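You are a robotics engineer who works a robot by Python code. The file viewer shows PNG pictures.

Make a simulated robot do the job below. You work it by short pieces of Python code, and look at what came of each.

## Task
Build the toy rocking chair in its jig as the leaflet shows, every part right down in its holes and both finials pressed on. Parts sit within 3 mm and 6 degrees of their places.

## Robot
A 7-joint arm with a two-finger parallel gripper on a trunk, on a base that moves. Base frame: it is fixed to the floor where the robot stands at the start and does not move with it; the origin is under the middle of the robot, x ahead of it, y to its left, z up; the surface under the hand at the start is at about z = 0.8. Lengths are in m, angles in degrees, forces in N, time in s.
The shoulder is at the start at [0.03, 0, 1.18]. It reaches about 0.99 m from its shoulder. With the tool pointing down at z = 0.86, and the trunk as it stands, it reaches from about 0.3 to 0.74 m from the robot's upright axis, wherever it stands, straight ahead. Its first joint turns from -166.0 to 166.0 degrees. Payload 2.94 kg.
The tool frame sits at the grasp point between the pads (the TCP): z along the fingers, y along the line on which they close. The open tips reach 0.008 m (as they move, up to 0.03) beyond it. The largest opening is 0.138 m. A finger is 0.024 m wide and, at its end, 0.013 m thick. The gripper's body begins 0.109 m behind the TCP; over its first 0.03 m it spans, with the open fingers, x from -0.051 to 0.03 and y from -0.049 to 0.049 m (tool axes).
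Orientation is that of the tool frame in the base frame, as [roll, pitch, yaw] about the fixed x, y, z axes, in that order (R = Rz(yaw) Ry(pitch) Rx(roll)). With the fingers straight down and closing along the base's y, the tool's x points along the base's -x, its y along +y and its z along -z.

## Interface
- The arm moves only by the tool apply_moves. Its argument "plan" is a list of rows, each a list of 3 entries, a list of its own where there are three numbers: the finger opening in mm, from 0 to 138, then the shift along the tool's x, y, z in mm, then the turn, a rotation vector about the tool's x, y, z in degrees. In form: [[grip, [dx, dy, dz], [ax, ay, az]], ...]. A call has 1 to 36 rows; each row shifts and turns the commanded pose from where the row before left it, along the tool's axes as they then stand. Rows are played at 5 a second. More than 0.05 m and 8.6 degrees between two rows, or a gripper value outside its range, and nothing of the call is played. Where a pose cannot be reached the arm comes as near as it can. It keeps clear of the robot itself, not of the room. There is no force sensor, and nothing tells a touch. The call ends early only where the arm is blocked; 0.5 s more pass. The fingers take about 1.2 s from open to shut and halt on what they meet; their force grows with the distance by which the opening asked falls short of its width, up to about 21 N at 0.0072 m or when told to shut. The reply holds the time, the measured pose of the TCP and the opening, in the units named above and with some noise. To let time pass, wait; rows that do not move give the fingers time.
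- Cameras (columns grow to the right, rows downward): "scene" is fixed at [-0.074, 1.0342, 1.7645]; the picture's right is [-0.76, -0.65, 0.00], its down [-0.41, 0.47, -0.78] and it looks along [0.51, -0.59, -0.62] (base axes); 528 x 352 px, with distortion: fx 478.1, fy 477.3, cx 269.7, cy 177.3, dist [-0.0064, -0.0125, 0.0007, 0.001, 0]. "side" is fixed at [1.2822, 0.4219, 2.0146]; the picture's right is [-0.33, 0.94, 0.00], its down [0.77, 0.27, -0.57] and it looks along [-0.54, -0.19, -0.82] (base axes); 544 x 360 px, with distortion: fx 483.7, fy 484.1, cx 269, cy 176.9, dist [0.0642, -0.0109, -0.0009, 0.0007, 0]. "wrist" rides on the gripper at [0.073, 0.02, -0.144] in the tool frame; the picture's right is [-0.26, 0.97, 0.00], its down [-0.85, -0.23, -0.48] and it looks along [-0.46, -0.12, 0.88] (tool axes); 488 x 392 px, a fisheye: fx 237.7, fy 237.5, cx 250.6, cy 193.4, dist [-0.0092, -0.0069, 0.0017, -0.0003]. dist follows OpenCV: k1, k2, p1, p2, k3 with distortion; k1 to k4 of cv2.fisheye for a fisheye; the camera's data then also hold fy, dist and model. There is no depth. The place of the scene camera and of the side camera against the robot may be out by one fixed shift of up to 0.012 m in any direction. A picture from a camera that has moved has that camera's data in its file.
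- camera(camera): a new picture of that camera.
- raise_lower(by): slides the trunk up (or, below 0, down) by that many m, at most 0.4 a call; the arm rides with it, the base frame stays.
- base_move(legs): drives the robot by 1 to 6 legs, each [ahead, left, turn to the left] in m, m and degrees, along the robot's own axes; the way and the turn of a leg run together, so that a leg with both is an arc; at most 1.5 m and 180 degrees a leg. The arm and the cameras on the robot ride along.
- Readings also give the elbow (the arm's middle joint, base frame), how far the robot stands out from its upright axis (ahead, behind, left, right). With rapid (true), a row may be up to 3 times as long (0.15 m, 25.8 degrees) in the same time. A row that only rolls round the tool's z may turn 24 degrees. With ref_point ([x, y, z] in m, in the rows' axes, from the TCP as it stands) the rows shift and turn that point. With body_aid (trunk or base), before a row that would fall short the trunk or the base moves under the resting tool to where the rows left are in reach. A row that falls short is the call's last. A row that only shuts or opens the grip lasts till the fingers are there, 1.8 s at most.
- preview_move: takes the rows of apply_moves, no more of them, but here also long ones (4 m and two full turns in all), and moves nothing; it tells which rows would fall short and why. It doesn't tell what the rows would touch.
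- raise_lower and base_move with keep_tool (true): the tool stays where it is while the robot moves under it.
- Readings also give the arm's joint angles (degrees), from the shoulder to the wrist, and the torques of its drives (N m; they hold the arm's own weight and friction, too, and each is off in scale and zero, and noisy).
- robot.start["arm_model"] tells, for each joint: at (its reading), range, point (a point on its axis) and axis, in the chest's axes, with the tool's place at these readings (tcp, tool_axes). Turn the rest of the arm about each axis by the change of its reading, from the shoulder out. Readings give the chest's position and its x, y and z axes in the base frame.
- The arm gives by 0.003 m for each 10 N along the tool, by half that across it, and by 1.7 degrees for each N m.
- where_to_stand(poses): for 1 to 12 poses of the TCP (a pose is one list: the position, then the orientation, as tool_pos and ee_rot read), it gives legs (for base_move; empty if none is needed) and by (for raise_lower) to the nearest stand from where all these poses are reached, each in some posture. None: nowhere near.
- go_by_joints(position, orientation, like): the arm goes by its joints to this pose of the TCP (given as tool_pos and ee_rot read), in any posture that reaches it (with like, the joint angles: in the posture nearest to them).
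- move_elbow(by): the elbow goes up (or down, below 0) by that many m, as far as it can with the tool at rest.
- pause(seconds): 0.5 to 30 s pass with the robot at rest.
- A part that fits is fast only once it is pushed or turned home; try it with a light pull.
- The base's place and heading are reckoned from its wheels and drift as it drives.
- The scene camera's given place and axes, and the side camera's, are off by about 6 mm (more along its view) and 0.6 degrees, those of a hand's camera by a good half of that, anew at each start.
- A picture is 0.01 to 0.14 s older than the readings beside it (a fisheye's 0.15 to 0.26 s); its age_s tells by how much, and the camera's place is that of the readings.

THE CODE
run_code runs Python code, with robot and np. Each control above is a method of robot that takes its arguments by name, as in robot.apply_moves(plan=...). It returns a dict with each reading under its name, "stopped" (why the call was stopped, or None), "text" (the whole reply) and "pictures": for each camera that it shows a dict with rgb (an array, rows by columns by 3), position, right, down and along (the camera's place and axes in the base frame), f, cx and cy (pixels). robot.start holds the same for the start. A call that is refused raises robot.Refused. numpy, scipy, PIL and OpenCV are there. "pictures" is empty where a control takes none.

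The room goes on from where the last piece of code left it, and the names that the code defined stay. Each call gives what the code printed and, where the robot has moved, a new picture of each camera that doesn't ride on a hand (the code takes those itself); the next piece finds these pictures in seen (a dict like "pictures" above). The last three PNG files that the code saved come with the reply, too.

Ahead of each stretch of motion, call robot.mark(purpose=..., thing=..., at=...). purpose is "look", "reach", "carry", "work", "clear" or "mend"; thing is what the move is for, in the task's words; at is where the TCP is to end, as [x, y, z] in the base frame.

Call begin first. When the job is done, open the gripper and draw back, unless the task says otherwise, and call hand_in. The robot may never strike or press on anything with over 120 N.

Request:
begin()

```text
The code runs in /workdir/runs/start0.
time: 0.0
tool_pos: [0.4331, -0.0103, 1.0765]
ee_rot: [180.0, 0.1, 180.0]
finger_gap: 0.1382
joint angles: [2.4, 10.6, 1.0, 115.6, -0.2, 53.8, -1.3]
joint torques: [-0.26, -11.47, 0.37, -7.95, -0.11, -0.02, -0.15]
elbow: [0.1296, -0.0032, 1.5234]
trunk travel left (down, up): [-0.4, 0.054]
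robot x, y, heading: [-0.0023, 0.0006, -0.1]
stands out: [0.483, 0.283, 0.283, 0.283]
chest position: [0.0001, -0.0001, 1.18]
chest axes: [[1.0, 0.0, 0.0], [0.0, 1.0, 0.0], [0.0, 0.0, 1.0]]
at 0 s; pictures: scene, side
```

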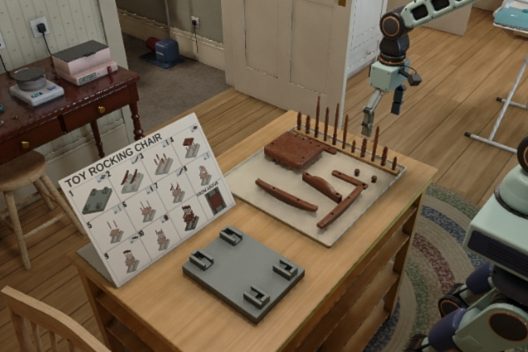

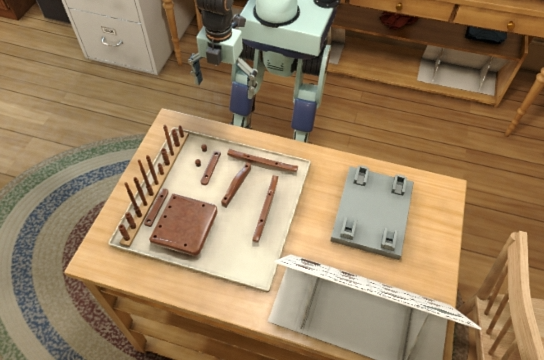

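```python
import cv2, numpy as np
from PIL import Image
print(robot.start.keys())
print(robot.start['arm_model'])
print(robot.start['text'])
r=robot.camera(camera='wrist')
print(r['text'])
for k,v in r['pictures'].items():
    print(k,{a:b for a,b in v.items() if a!='rgb'})
def save(name,rgb,s=1,crop=None):
    if crop: rgb=rgb[crop[1]:crop[3],crop[0]:crop[2]]
    im=cv2.resize(rgb,None,fx=s,fy=s,interpolation=cv2.INTER_CUBIC)
    Image.fromarray(im).save(name)
w0=r['pictures']['wrist']
save('w.png',w0['rgb'],2.5)
sc0=robot.start['pictures']['scene'];sd0=robot.start['pictures']['side']
for v in (sc0,sd0): print({a:b for a,b in v.items() if a!='rgb'})
save('sc.png',sc0['rgb'],6,(40,100,250,300))
save('sd.png',sd0['rgb'],5,(90,110,330,300))
```

```text
dict_keys(['stopped', 'text', 'time', 'tool_pos', 'ee_rot', 'finger_gap', 'joint angles', 'joint torques', 'elbow', 'trunk travel left (down, up)', 'robot x, y, heading', 'stands out', 'chest position', 'chest axes', 'pictures', 'arm_model'])
{'at': [2.4, 10.58, 1.0, 115.57, -0.23, 53.85, -1.28], 'range': [[-164.0, 164.0], [-84.0, 118.0], [-147.0, 147.0], [2.0, 147.0], [-164.0, 164.0], [-115.0, 115.0], [-172.0, 172.0]], 'point': [[0.03, 0.0, -0.14], [0.03, 0.0, 0.0], [0.0498, -0.0008, 0.1062], [0.1297, -0.0036, 0.3476], [0.2403, -0.0062, 0.3091], [0.4324, -0.0105, 0.1688], [0.4324, -0.0105, 0.0988]], 'axis': [[0.0, 0.0, -1.0], [0.0419, 0.9991, 0.0], [0.1835, -0.0077, 0.983], [0.0247, 0.9997, 0.0032], [0.8073, -0.0181, -0.5899], [0.0223, 0.9998, 0.0], [0.0001, 0.0, -1.0]], 'slides': [False, False, False, False, False, False, False], 'tcp': [0.4324, -0.0105, -0.1032], 'tool_axes': [[-1.0, 0.0, -0.0001], [0.0, 1.0, 0.0], [0.0001, 0.0, -1.0]]}
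time: 0.0
tool_pos: [0.4331, -0.0103, 1.0765]
ee_rot: [180.0, 0.1, 180.0]
finger_gap: 0.1382
joint angles: [2.4, 10.6, 1.0, 115.6, -0.2, 53.8, -1.3]
joint torques: [-0.26, -11.47, 0.37, -7.95, -0.11, -0.02, -0.15]
elbow: [0.1296, -0.0032, 1.5234]
trunk travel left (down, up): [-0.4, 0.054]
robot x, y, heading: [-0.0023, 0.0006, -0.1]
stands out: [0.483, 0.283, 0.283, 0.283]
chest position: [0.0001, -0.0001, 1.18]
chest axes: [[1.0, 0.0, 0.0], [0.0, 1.0, 0.0], [0.0, 0.0, 1.0]]
taken
wrist {'position': array([0.3593, 0.01  , 1.2225]), 'right': array([ 2.613e-01,  9.653e-01, -7.000e-04]), 'down': array([ 0.8491, -0.2295,  0.4757]), 'along': array([ 0.459 , -0.1249, -0.8797]), 'f': 237.7, 'cx': 250.6, 'cy': 193.4, 'fy': 237.5, 'dist': array([-0.0092, -0.0069,  0.0017, -0.0003]), 'model': 'fisheye', 'age_s': 0.231}
{'position': array([-0.074 ,  1.0342,  1.7645]), 'right': array([-0.7557, -0.6549,  0.    ]), 'down': array([-0.4065,  0.469 , -0.7841]), 'along': array([ 0.5135, -0.5925, -0.6207]), 'f': 478.1, 'cx': 269.7, 'cy': 177.3, 'fy': 477.3, 'dist': array([-0.0064, -0.0125,  0.0007,  0.001 ,  0.    ]), 'model': 'radial', 'age_s': 0.086}
{'position': array([1.2822, 0.4219, 2.0146]), 'right': array([-0.3337,  0.9427,  0.    ]), 'down': array([ 0.7727,  0.2735, -0.5728]), 'along': array([-0.54  , -0.1911, -0.8197]), 'f': 483.7, 'cx': 269.0, 'cy': 176.9, 'fy': 484.1, 'dist': array([ 0.0642, -0.0109, -0.0009,  0.0007,  0.    ]), 'model': 'radial', 'age_s': 0.069}
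at 0 s; pictures: w.png, sc.png, sd.png
```

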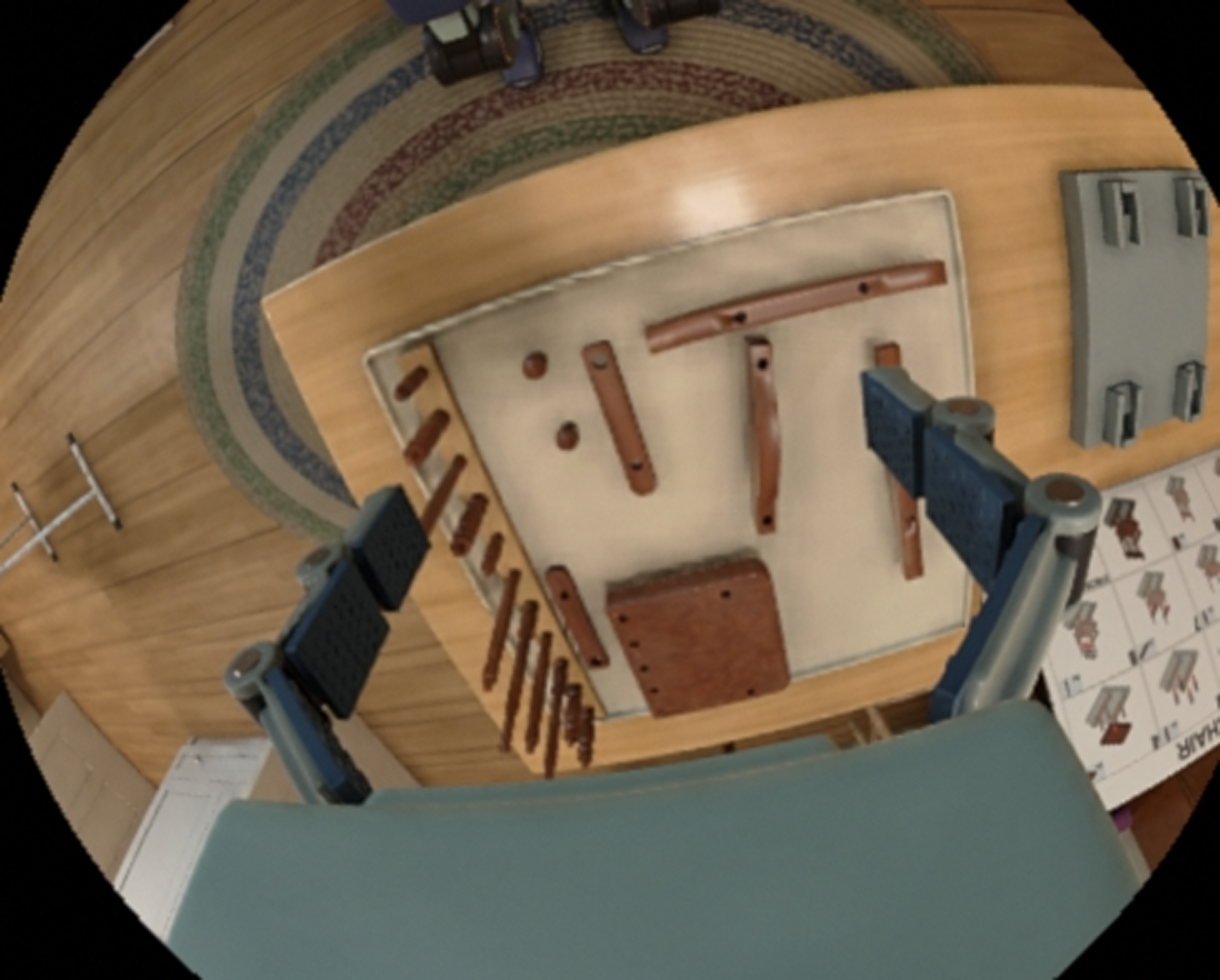

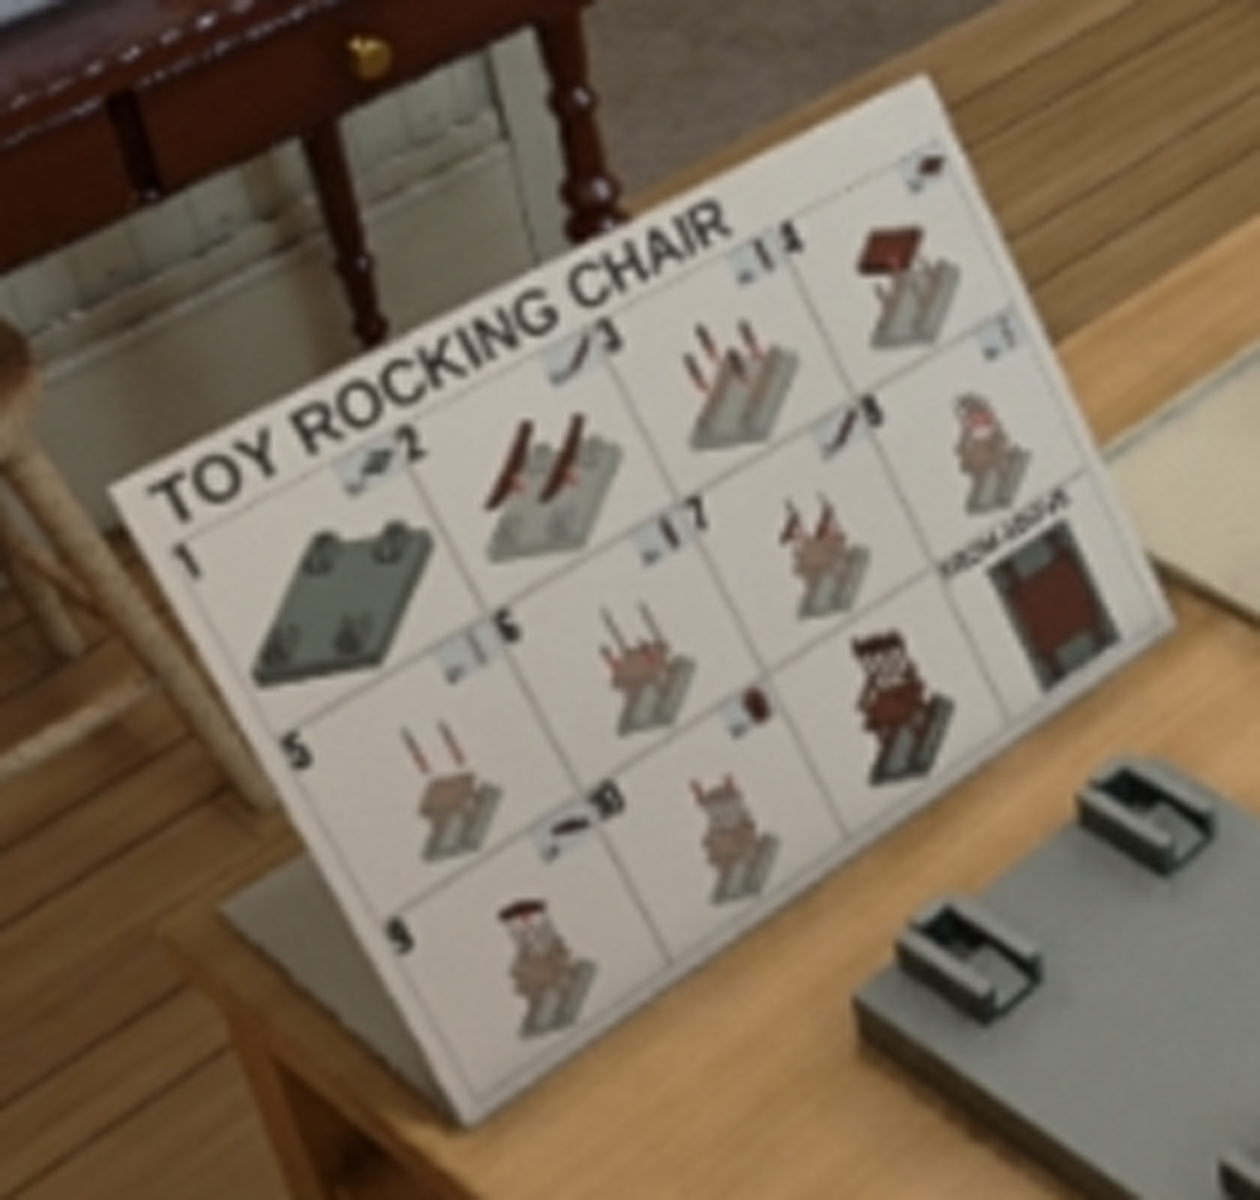

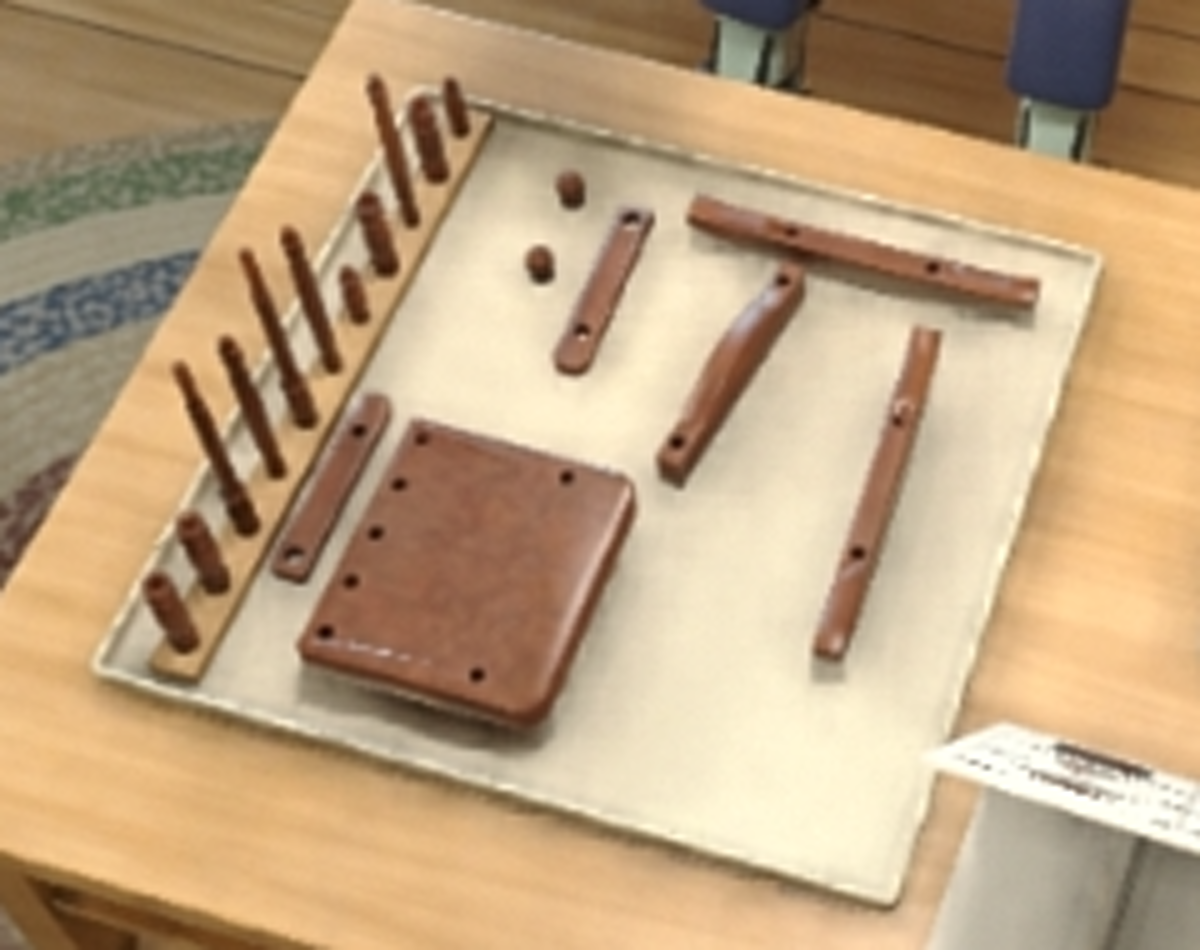

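```python
import time
def grab(cam,n=6):
    ims=[];ps=[]
    for i in range(n):
        p=robot.camera(camera=cam)['pictures'][cam]; ims.append(p['rgb'].astype(np.float32)); ps.append(p)
    q=dict(ps[-1]); q['rgb']=np.clip(np.mean(ims,0)+0.5,0,255).astype(np.uint8); q['frgb']=np.mean(ims,0)
    for k in ('position','right','down','along'): q[k]=np.mean([p[k] for p in ps],0)
    q['all']=ps
    return q
def Rcam(p):
    M=np.array([p['right'],p['down'],p['along']]); U,S,Vt=np.linalg.svd(M); return U@Vt
def Kmat(p): return np.array([[p['f'],0,p['cx']],[0,p['fy'],p['cy']],[0,0,1.]])
def proj(p,X):
    X=np.asarray(X,float); sh=X.shape[:-1]; X=X.reshape(-1,3)
    c=(X-p['position'])@Rcam(p).T
    d=p['dist']
    if p['model']=='fisheye':
        r=np.hypot(c[:,0],c[:,1])+1e-12; th=np.arctan2(r,c[:,2]); t2=th*th
        td=th*(1+d[0]*t2+d[1]*t2**2+d[2]*t2**3+d[3]*t2**4)
        x=c[:,0]/r*td;y=c[:,1]/r*td
    else:
        a=c[:,0]/c[:,2];b=c[:,1]/c[:,2];r2=a*a+b*b;k=1+d[0]*r2+d[1]*r2**2+d[4]*r2**3
        x=a*k+2*d[2]*a*b+d[3]*(r2+2*a*a);y=b*k+d[2]*(r2+2*b*b)+2*d[3]*a*b
    return np.stack([p['f']*x+p['cx'],p['fy']*y+p['cy']],-1).reshape(sh+(2,))
def ray(p,uv):
    uv=np.asarray(uv,float)
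    d=p['dist']
    if p['model']=='fisheye':
        x=(uv[0]-p['cx'])/p['f'];y=(uv[1]-p['cy'])/p['fy'];td=np.hypot(x,y)+1e-12;th=td
        for i in range(20):
            t2=th*th; th=td/(1+d[0]*t2+d[1]*t2**2+d[2]*t2**3+d[3]*t2**4)
        v=np.array([x/td*np.sin(th),y/td*np.sin(th),np.cos(th)])
    else:
        q=cv2.undistortPoints(uv.reshape(1,1,2),Kmat(p),d).ravel(); v=np.array([q[0],q[1],1]);v/=np.linalg.norm(v)
    return Rcam(p).T@v
def onz(p,uv,z):
    v=ray(p,uv); return p['position']+v*(z-p['position'][2])/v[2]
def tri(obs):
    A=np.zeros((3,3));b=np.zeros(3)
    for p,uv in obs:
        v=ray(p,uv);M=np.eye(3)-np.outer(v,v);A+=M;b+=M@p['position']
    X=np.linalg.solve(A,b)
    return X,[np.round(proj(p,X)-uv,2) for p,uv in obs]
t=time.time()
SC=grab('scene',12);SD=grab('side',12);W0=grab('wrist',12)
print(time.time()-t, robot.camera(camera='scene')['text'])
print([ (p['position'],p['along']) for p in W0['all'][:4]])
src=np.float32([[108,485],[925,72],[1178,625],[468,1130]])/6+[40,100]-0.42
H=cv2.getPerspectiveTransform(np.float32(src),np.float32([[0,0],[1500,0],[1500,1060],[0,1060]]))
im=cv2.warpPerspective(SC['rgb'],H,(1500,1060),flags=cv2.INTER_LANCZOS4)
Image.fromarray(im).save('leaf.png')
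save('sc.png',SC['rgb'],6,(215,85,425,255))
save('sd.png',SD['rgb'],8,(315,150,435,270))
```

```text
12.508242845535278 taken
[(array([0.3593, 0.01  , 1.2225]), array([ 0.459 , -0.1249, -0.8797])), (array([0.3593, 0.01  , 1.2225]), array([ 0.459 , -0.1249, -0.8797])), (array([0.3593, 0.01  , 1.2225]), array([ 0.459 , -0.1249, -0.8797])), (array([0.3593, 0.01  , 1.2225]), array([ 0.459 , -0.1249, -0.8797]))]
at 0 s; pictures: leaf.png, sc.png, sd.png
```

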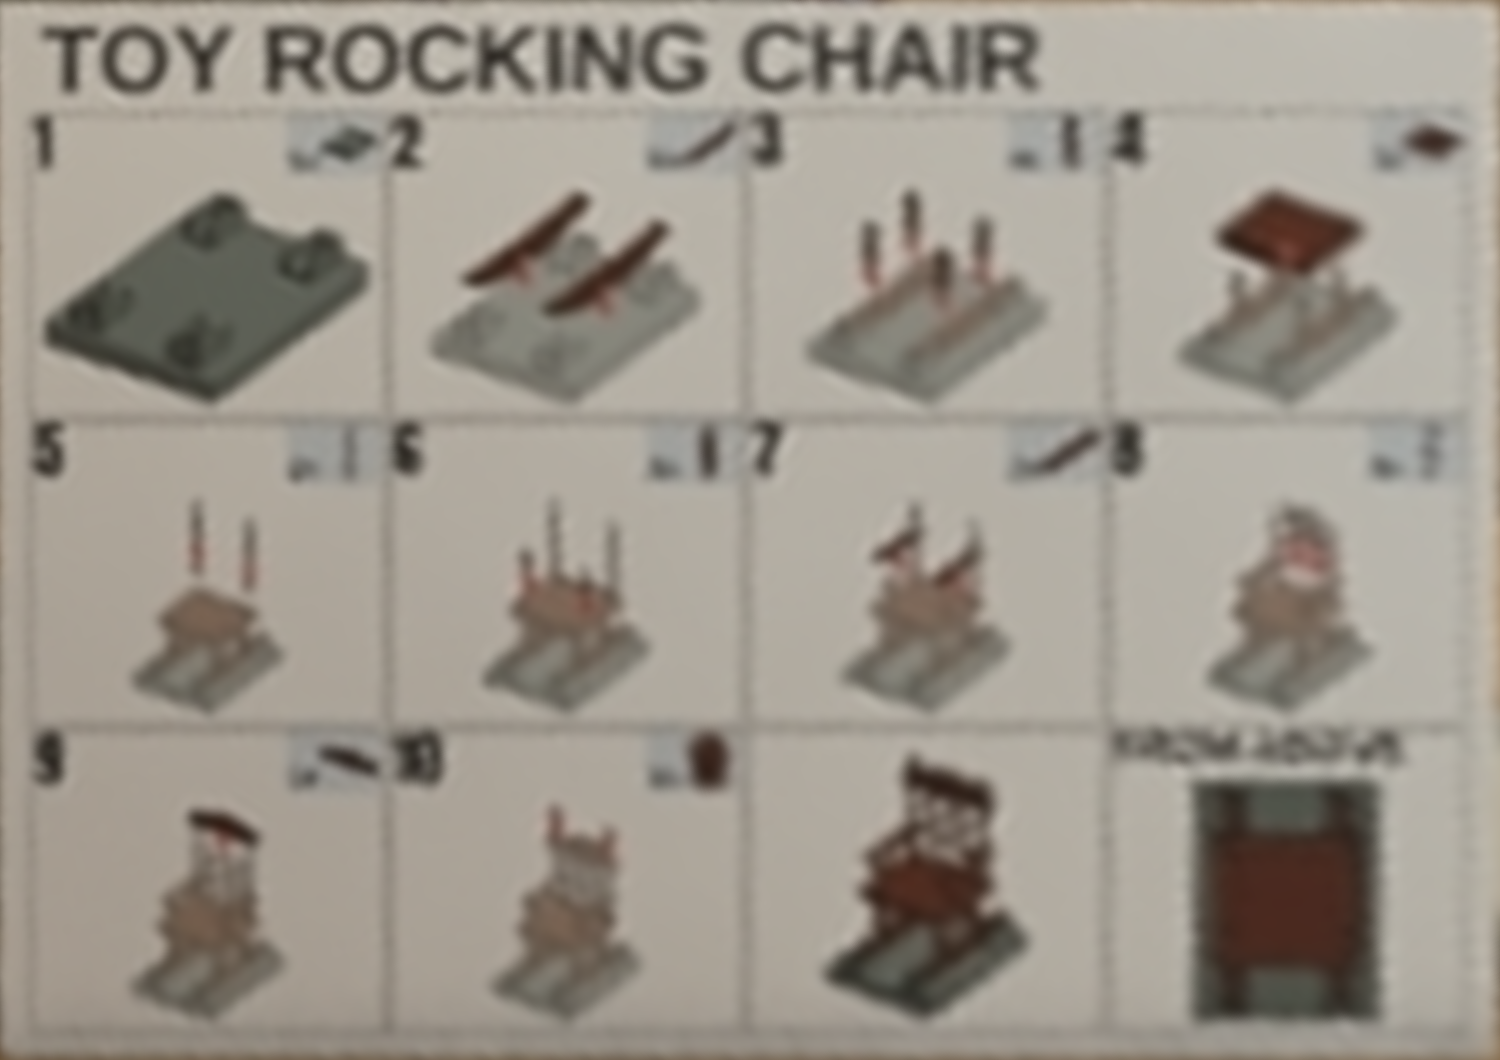

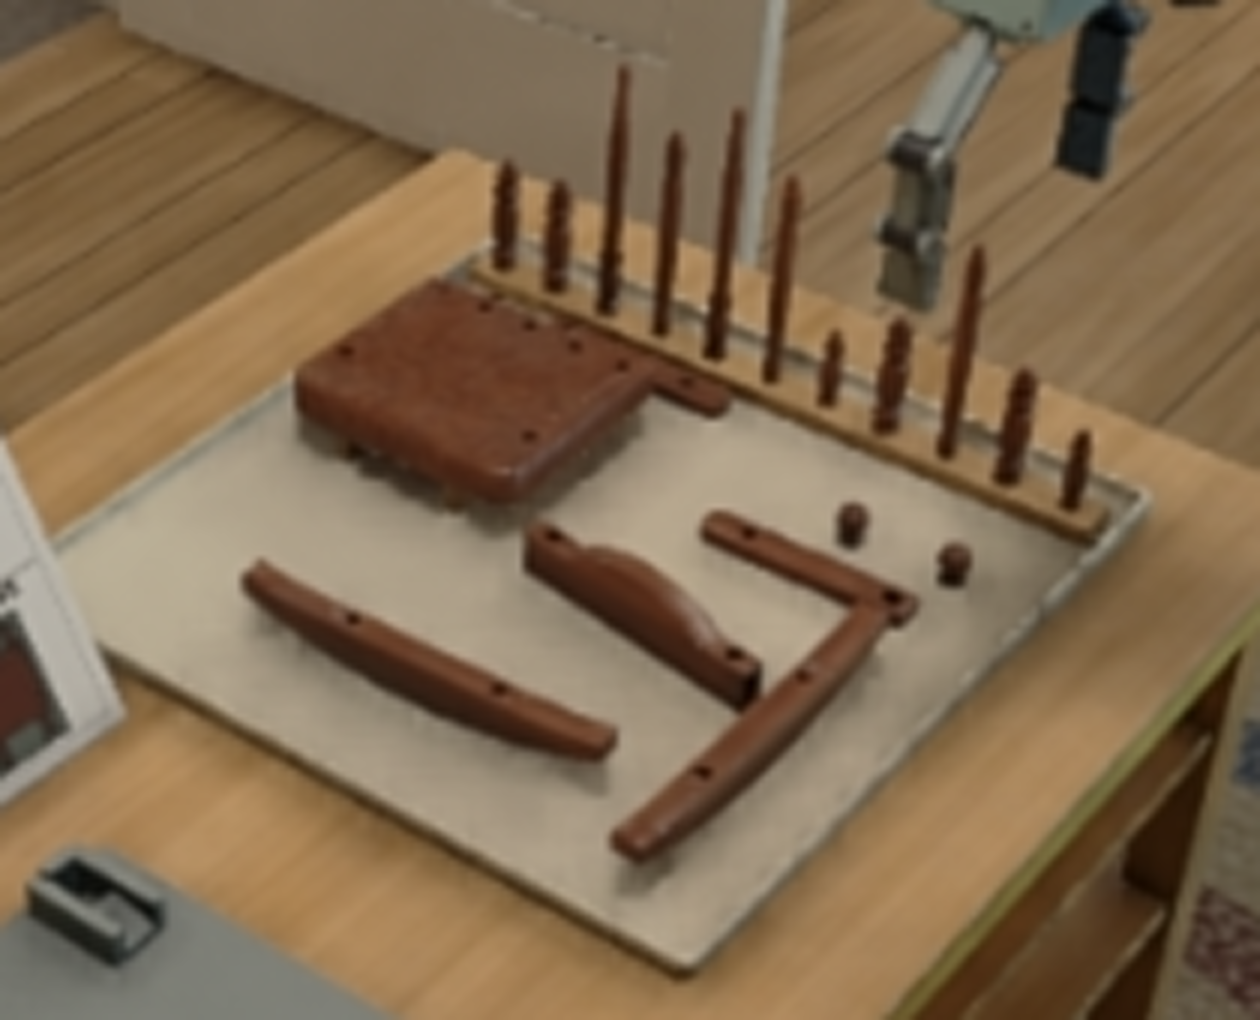

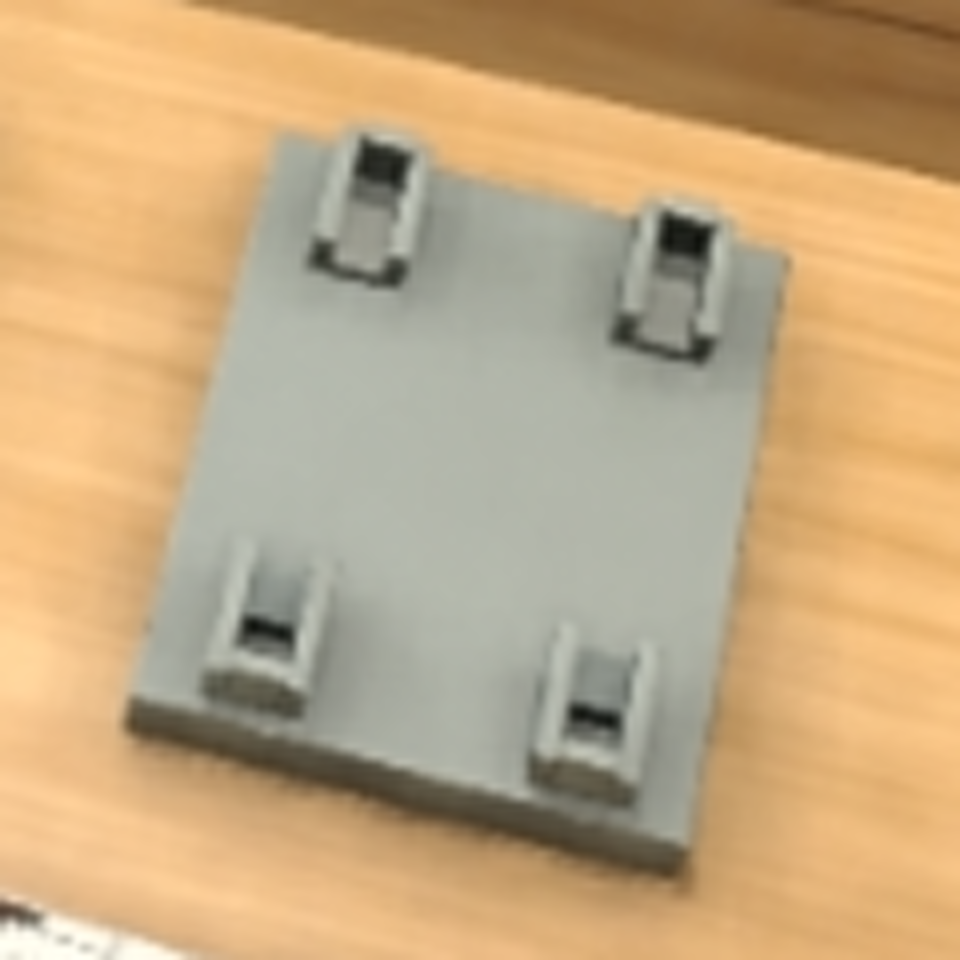

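```python
print([np.abs(SC['all'][0]['rgb'].astype(int)-SC['all'][i]['rgb']).mean() for i in (1,2,5)])
def show(name,p,crop=None,s=5,pts=None,grid=10,gain=1.0,gamma=1.0,lines=None):
    rgb=p['rgb'] if isinstance(p,dict) else p
    if crop is None: crop=(0,0,rgb.shape[1],rgb.shape[0])
    x0,y0,x1,y1=[int(c) for c in crop]
    M=np.array([[s,0,-(x0-0.5)*s-0.5],[0,s,-(y0-0.5)*s-0.5]],float)
    im=cv2.warpAffine(rgb,M,(int((x1-x0)*s),int((y1-y0)*s)),flags=cv2.INTER_CUBIC)
    if gain!=1 or gamma!=1: im=np.clip(255*gain*(im/255.)**gamma,0,255).astype(np.uint8)
    im=np.ascontiguousarray(im)
    T=lambda u:(int(round((u[0]-x0+0.5)*s-0.5)),int(round((u[1]-y0+0.5)*s-0.5)))
    if grid:
        for x in range((x0//grid+1)*grid,x1,grid):
            X=T((x,0))[0]; cv2.line(im,(X,0),(X,8),(0,255,255),1); cv2.putText(im,str(x),(X-12,20),0,0.38,(0,255,255),1,cv2.LINE_AA)
        for y in range((y0//grid+1)*grid,y1,grid):
            Y=T((0,y))[1]; cv2.line(im,(0,Y),(8,Y),(0,255,255),1); cv2.putText(im,str(y),(10,Y+4),0,0.38,(0,255,255),1,cv2.LINE_AA)
    if lines is not None:
        for L in lines:
            for a,b in zip(L[:-1],L[1:]):
                if np.all(np.abs([a,b])<3000): cv2.line(im,T(a),T(b),(0,255,0),1,cv2.LINE_AA)
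    if pts is not None:
        for u in pts:
            if np.all(np.abs(u)<3000): cv2.drawMarker(im,T(u),(0,255,0),cv2.MARKER_CROSS,9,1)
    if name: Image.fromarray(im).save(name)
    return im
show('w1.png',W0,(135,90,395,320),5)
show('w2.png',W0,(390,50,488,200),8)
show('sc2.png',SC,(170,215,315,330),8)
```

```text
[np.float64(0.8011309831267218), np.float64(0.7995204172405876), np.float64(0.7995419392791552)]
at 0 s; pictures: w1.png, w2.png, sc2.png
```

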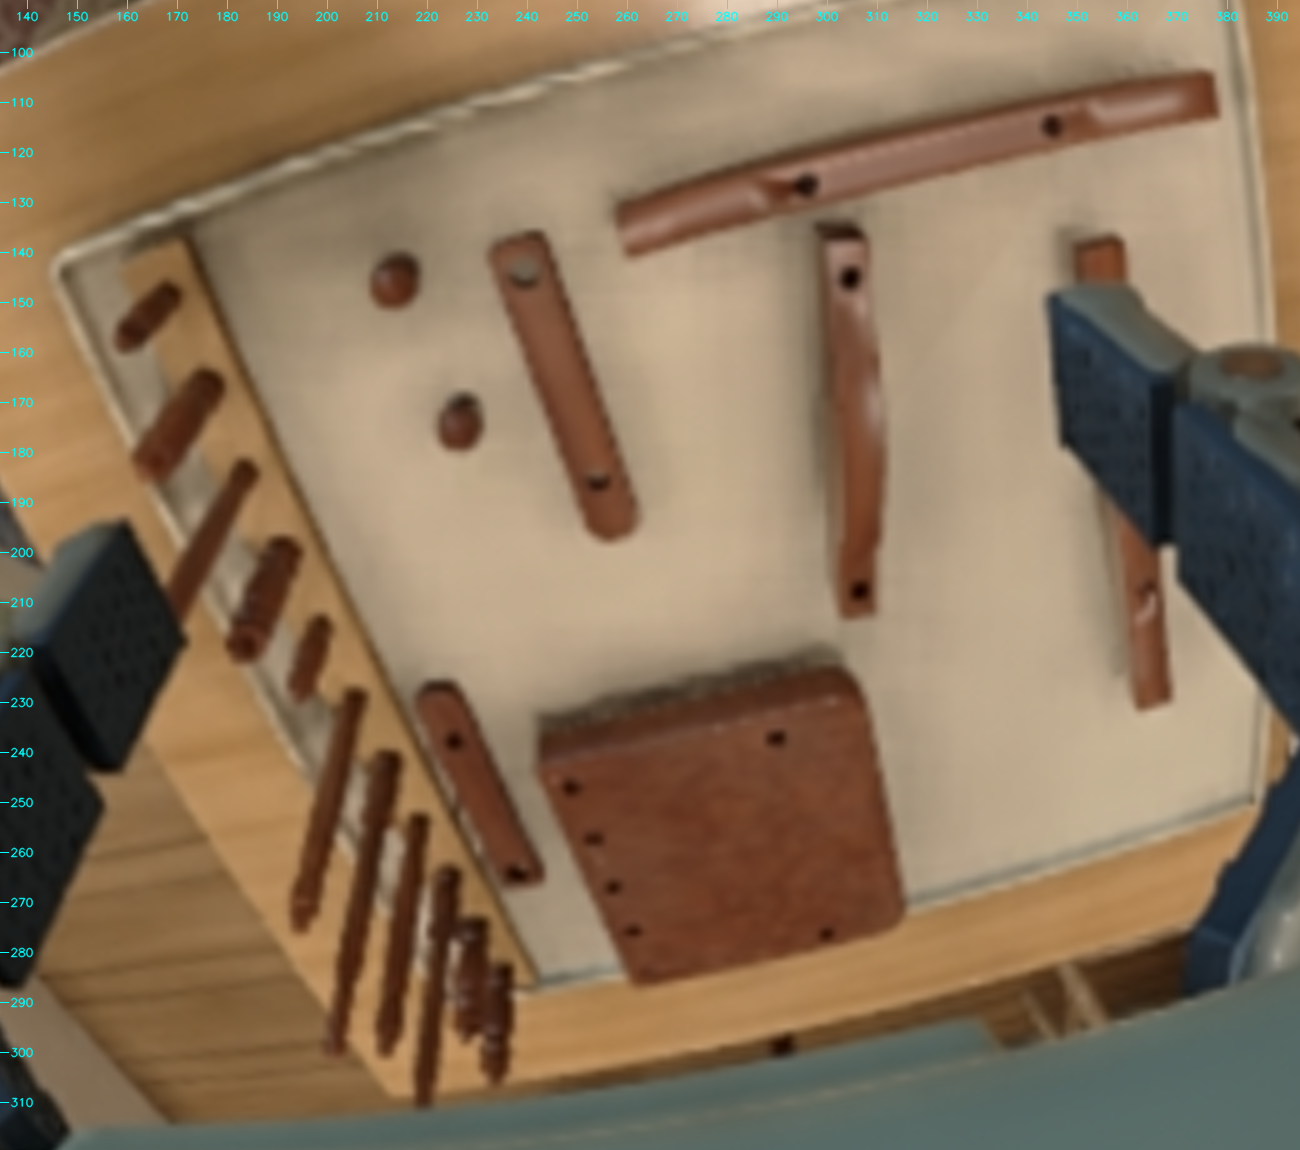

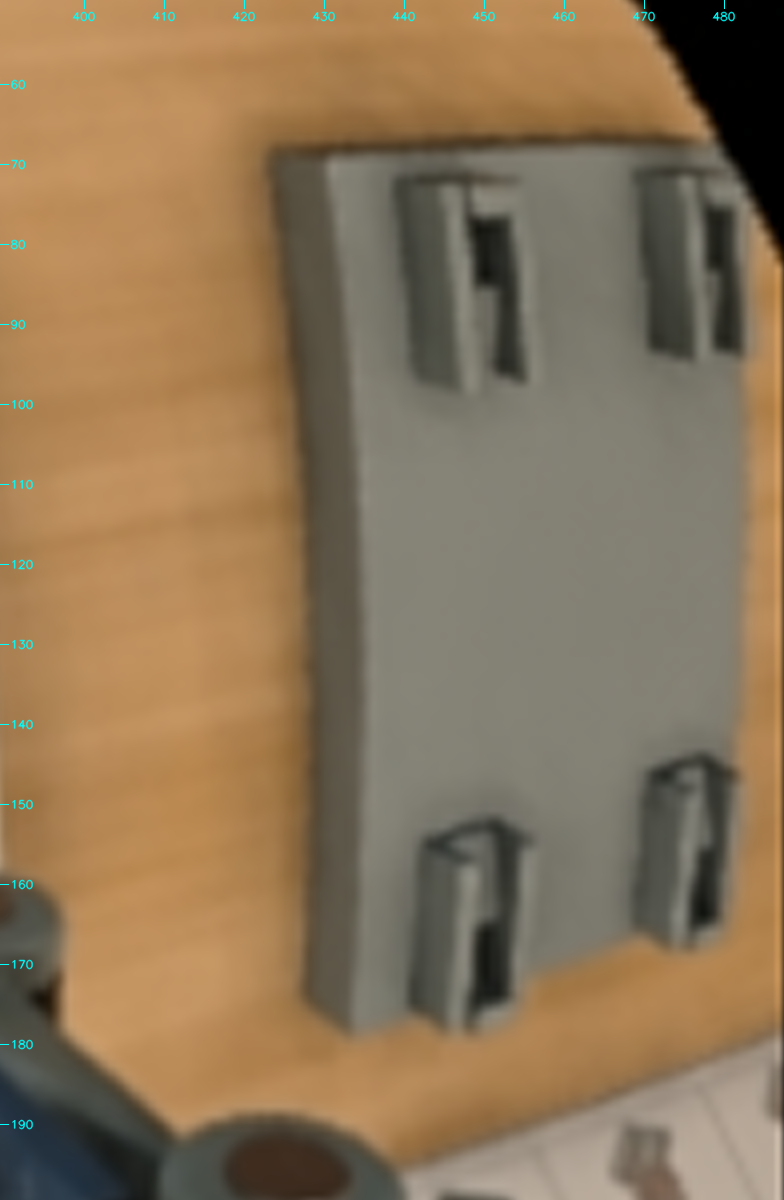

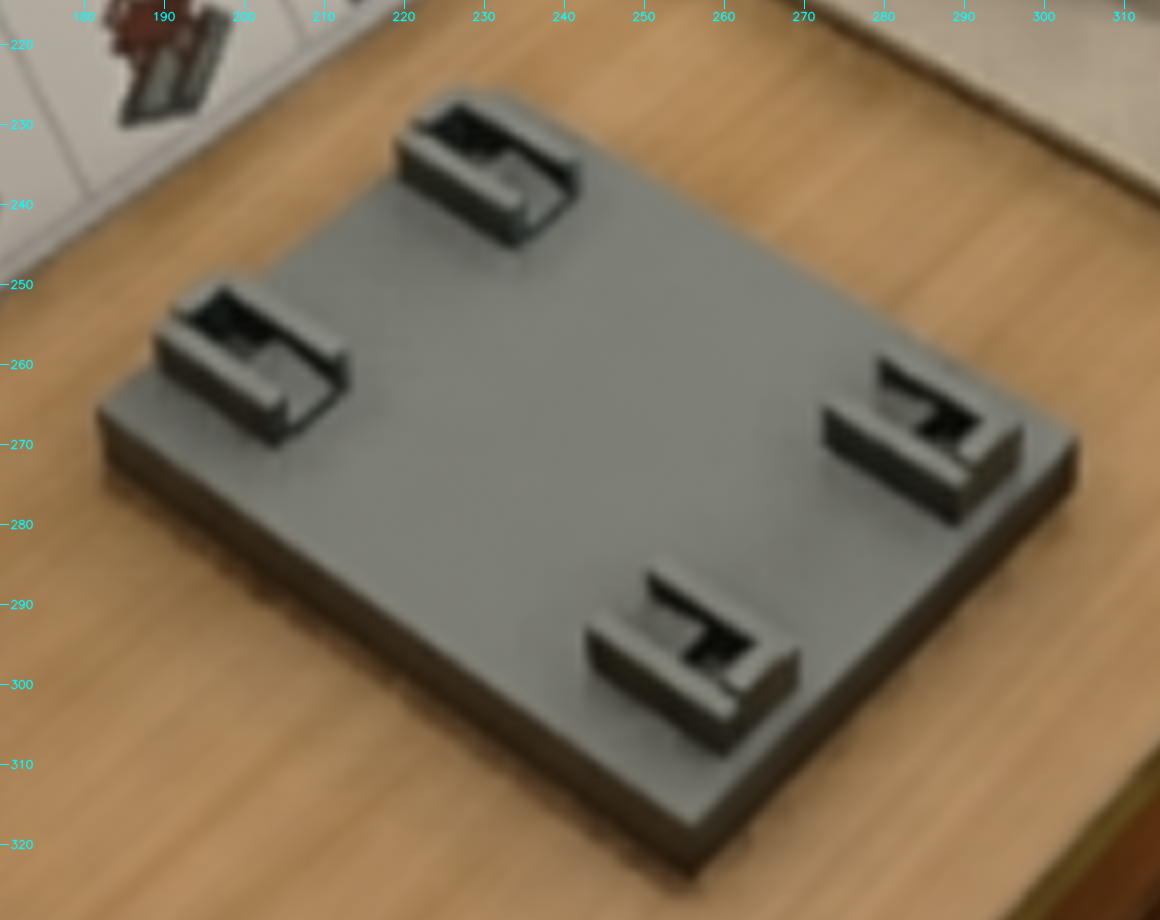

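```python
def U(X,Y,x0,y0,s): return np.array([(X+0.5)/s+x0-0.5,(Y+0.5)/s+y0-0.5])
def blob(p,uv,r=2.5,it=3):
    g=(p['frgb'] if 'frgb' in p else p['rgb'].astype(np.float32))[:,:,0]
    uv=np.array(uv,float)
    for i in range(it):
        k=np.arange(-r-1,r+1.01,0.25);xx,yy=np.meshgrid(k,k)
        v=cv2.remap(g,(xx+uv[0]).astype(np.float32),(yy+uv[1]).astype(np.float32),cv2.INTER_CUBIC)
        m=np.hypot(xx,yy)<=r
        ring=(np.hypot(xx,yy)>r*0.8)&m
        lo=v[m].min(); hi=np.percentile(v[ring],35)
        w=np.clip(lo+0.7*(hi-lo)-v,0,None)*m
        uv=uv+[(w*xx).sum()/w.sum(),(w*yy).sum()/w.sum()]
    return uv
w=lambda X,Y:U(X,Y,135,90,5); sd=lambda X,Y:U(X,Y,90,110,5); sc=lambda X,Y:U(X,Y,215,85,6)
F={}
def add(n,a=None,b=None,c=None,bl=True):
    F[n]={}
    for k,p,u in (('W0',W0,a),('SD',SD,b),('SC',SC,c)):
        if u is not None: F[n][k]=blob(p,u,2.5 if k=='W0' else 2) if bl else u
add('rA1',w(806,185),sd(791,232),sc(803,677)); add('rA2',w(1052,126),sd(932,268),sc(703,772))
add('rB1',None,sd(899,417),sc(499,689)); add('rB2',w(1149,588),sd(856,552),sc(352,618))
add('rail1',w(850,277),sd(782,281),sc(735,654)); add('rail2',w(860,591),sd(677,442),sc(553,537))
add('a1s',w(598,481),sd(581,332),sc(749,533)); add('a2s',w(454,741),sd(358,430),sc(686,383))
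add('s1',w(571,787),sd(421,437),sc(622,366));add('s2',w(593,838),sd(399,484),sc(576,346));add('s3',w(613,887),sd(375,533),sc(530,325));add('s4',w(632,931),sd(350,581),sc(485,306));add('s5',None,sd(325,632),sc(441,287))
add('s6',w(776,738),sd(567,477),sc(530,436));add('s7',w(826,934),sd(477,675),sc(345,351))
add('a1b',w(524,272),sd(630,219),sc(892,598),bl=False)
w2=lambda X,Y:U(X,Y,390,50,8); sd2=lambda X,Y:U(X,Y,315,150,8); sc2=lambda X,Y:U(X,Y,170,215,8)
add('j_nr',w2(330,157),sd2(277,130),sc2(1080,436),bl=False)
add('j_nl',None,sd2(793,255),sc2(692,826),bl=False)
add('j_fl',None,sd2(690,846),sc2(97,407),bl=False)
add('j_fr',w2(352,1036),sd2(128,698),None,bl=False)
add('tray_nr',w(55,265),sd(420,92),sc(1148,494),bl=False)
add('tray_fl',w(1256,800),sd(893,903),None,bl=False)
add('fin1',w(394,283),sd(571,187),sc(955,558),bl=False)
add('fin2',w(460,425),sd(540,261),sc(852,518),bl=False)
CAM={'W0':W0,'SD':SD,'SC':SC}
np.set_printoptions(precision=4,suppress=True,linewidth=170)
for n,o in F.items():
    X,res=tri([(CAM[k],u) for k,u in o.items()]); print(n,X,res)
```

```text
rA1 [0.4569 0.0612 0.8352] [array([ 0.36, -1.36]), array([0.16, 1.09]), array([ 0.62, -0.99])]
rA2 [0.4536 0.1516 0.8351] [array([ 0.42, -1.49]), array([0.07, 1.13]), array([ 0.57, -0.97])]
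rB1 [0.5631 0.169  0.8347] [array([0.52, 0.69]), array([ 0.72, -0.45])]
rB2 [0.6534 0.1762 0.8351] [array([ 0.23, -0.47]), array([0.12, 0.55]), array([ 0.39, -0.45])]
rail1 [0.4925 0.0699 0.835 ] [array([ 0.11, -1.29]), array([0.26, 0.97]), array([ 0.46, -0.98])]
rail2 [0.6193 0.053  0.8348] [array([ 0.19, -0.78]), array([0.18, 0.63]), array([ 0.37, -0.67])]
a1s [ 0.555  -0.0366  0.8182] [array([-0.12, -1.1 ]), array([0.38, 0.82]), array([ 0.31, -0.94])]
a2s [ 0.663  -0.1308  0.8165] [array([-0.37, -0.31]), array([0.5 , 0.52]), array([ 0.16, -0.5 ])]
s1 [ 0.6737 -0.0795  0.85  ] [array([-0.06, -0.42]), array([0.36, 0.56]), array([ 0.32, -0.55])]
s2 [ 0.7053 -0.078   0.8499] [array([-0.01, -0.29]), array([0.39, 0.61]), array([ 0.41, -0.52])]
s3 [ 0.7374 -0.0772  0.8496] [array([ 0.1 , -0.24]), array([0.17, 0.36]), array([ 0.26, -0.33])]
s4 [ 0.7691 -0.0761  0.8497] [array([-0.02, -0.21]), array([0.23, 0.32]), array([ 0.19, -0.31])]
s5 [ 0.8006 -0.0759  0.8475] [array([0.16, 0.23]), array([ 0.18, -0.12])]
s6 [0.6705 0.0084 0.8506] [array([ 0.32, -0.44]), array([0.18, 0.63]), array([ 0.51, -0.53])]
s7 [0.7986 0.0125 0.8501] [array([ 0.46, -0.24]), array([-0.12,  0.38]), array([ 0.41, -0.23])]
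a1b [ 0.4675 -0.0412  0.8168] [array([-0.59, -1.15]), array([0.61, 1.02]), array([ 0.31, -1.04])]
j_nr [0.3875 0.3638 0.8307] [array([ 0.03, -1.46]), array([0.47, 1.43]), array([ 0.75, -1.27])]
j_nl [0.3793 0.5553 0.8337] [array([0.66, 0.63]), array([ 1.03, -0.52])]
j_fl [0.628  0.5637 0.8334] [array([0.6 , 0.53]), array([ 0.75, -0.31])]
j_fr [0.6363 0.3707 0.8311] [array([ 0.52, -0.38]), array([-0.54,  0.23])]
tray_nr [ 0.4128 -0.2137  0.8118] [array([-0.89, -0.93]), array([0.32, 0.62]), array([-0.24, -0.52])]
tray_fl [0.8305 0.257  0.8122] [array([ 0.81, -0.52]), array([-1.01,  0.12])]
fin1 [ 0.4581 -0.086   0.8204] [array([-0.41, -1.01]), array([0.31, 0.67]), array([ 0.07, -0.72])]
fin2 [ 0.5177 -0.0798  0.8207] [array([-0.33, -0.64]), array([0.46, 0.72]), array([ 0.29, -0.7 ])]
at 0 s; pictures: none, as the robot has not moved
```

```python
show('a.png',SC,(285,88,410,180),10)
show('b.png',SD,(100,115,200,255),8)
show('c.png',SD,(215,140,310,250),10)
```

```text
at 0 s; pictures: a.png, b.png, c.png
```

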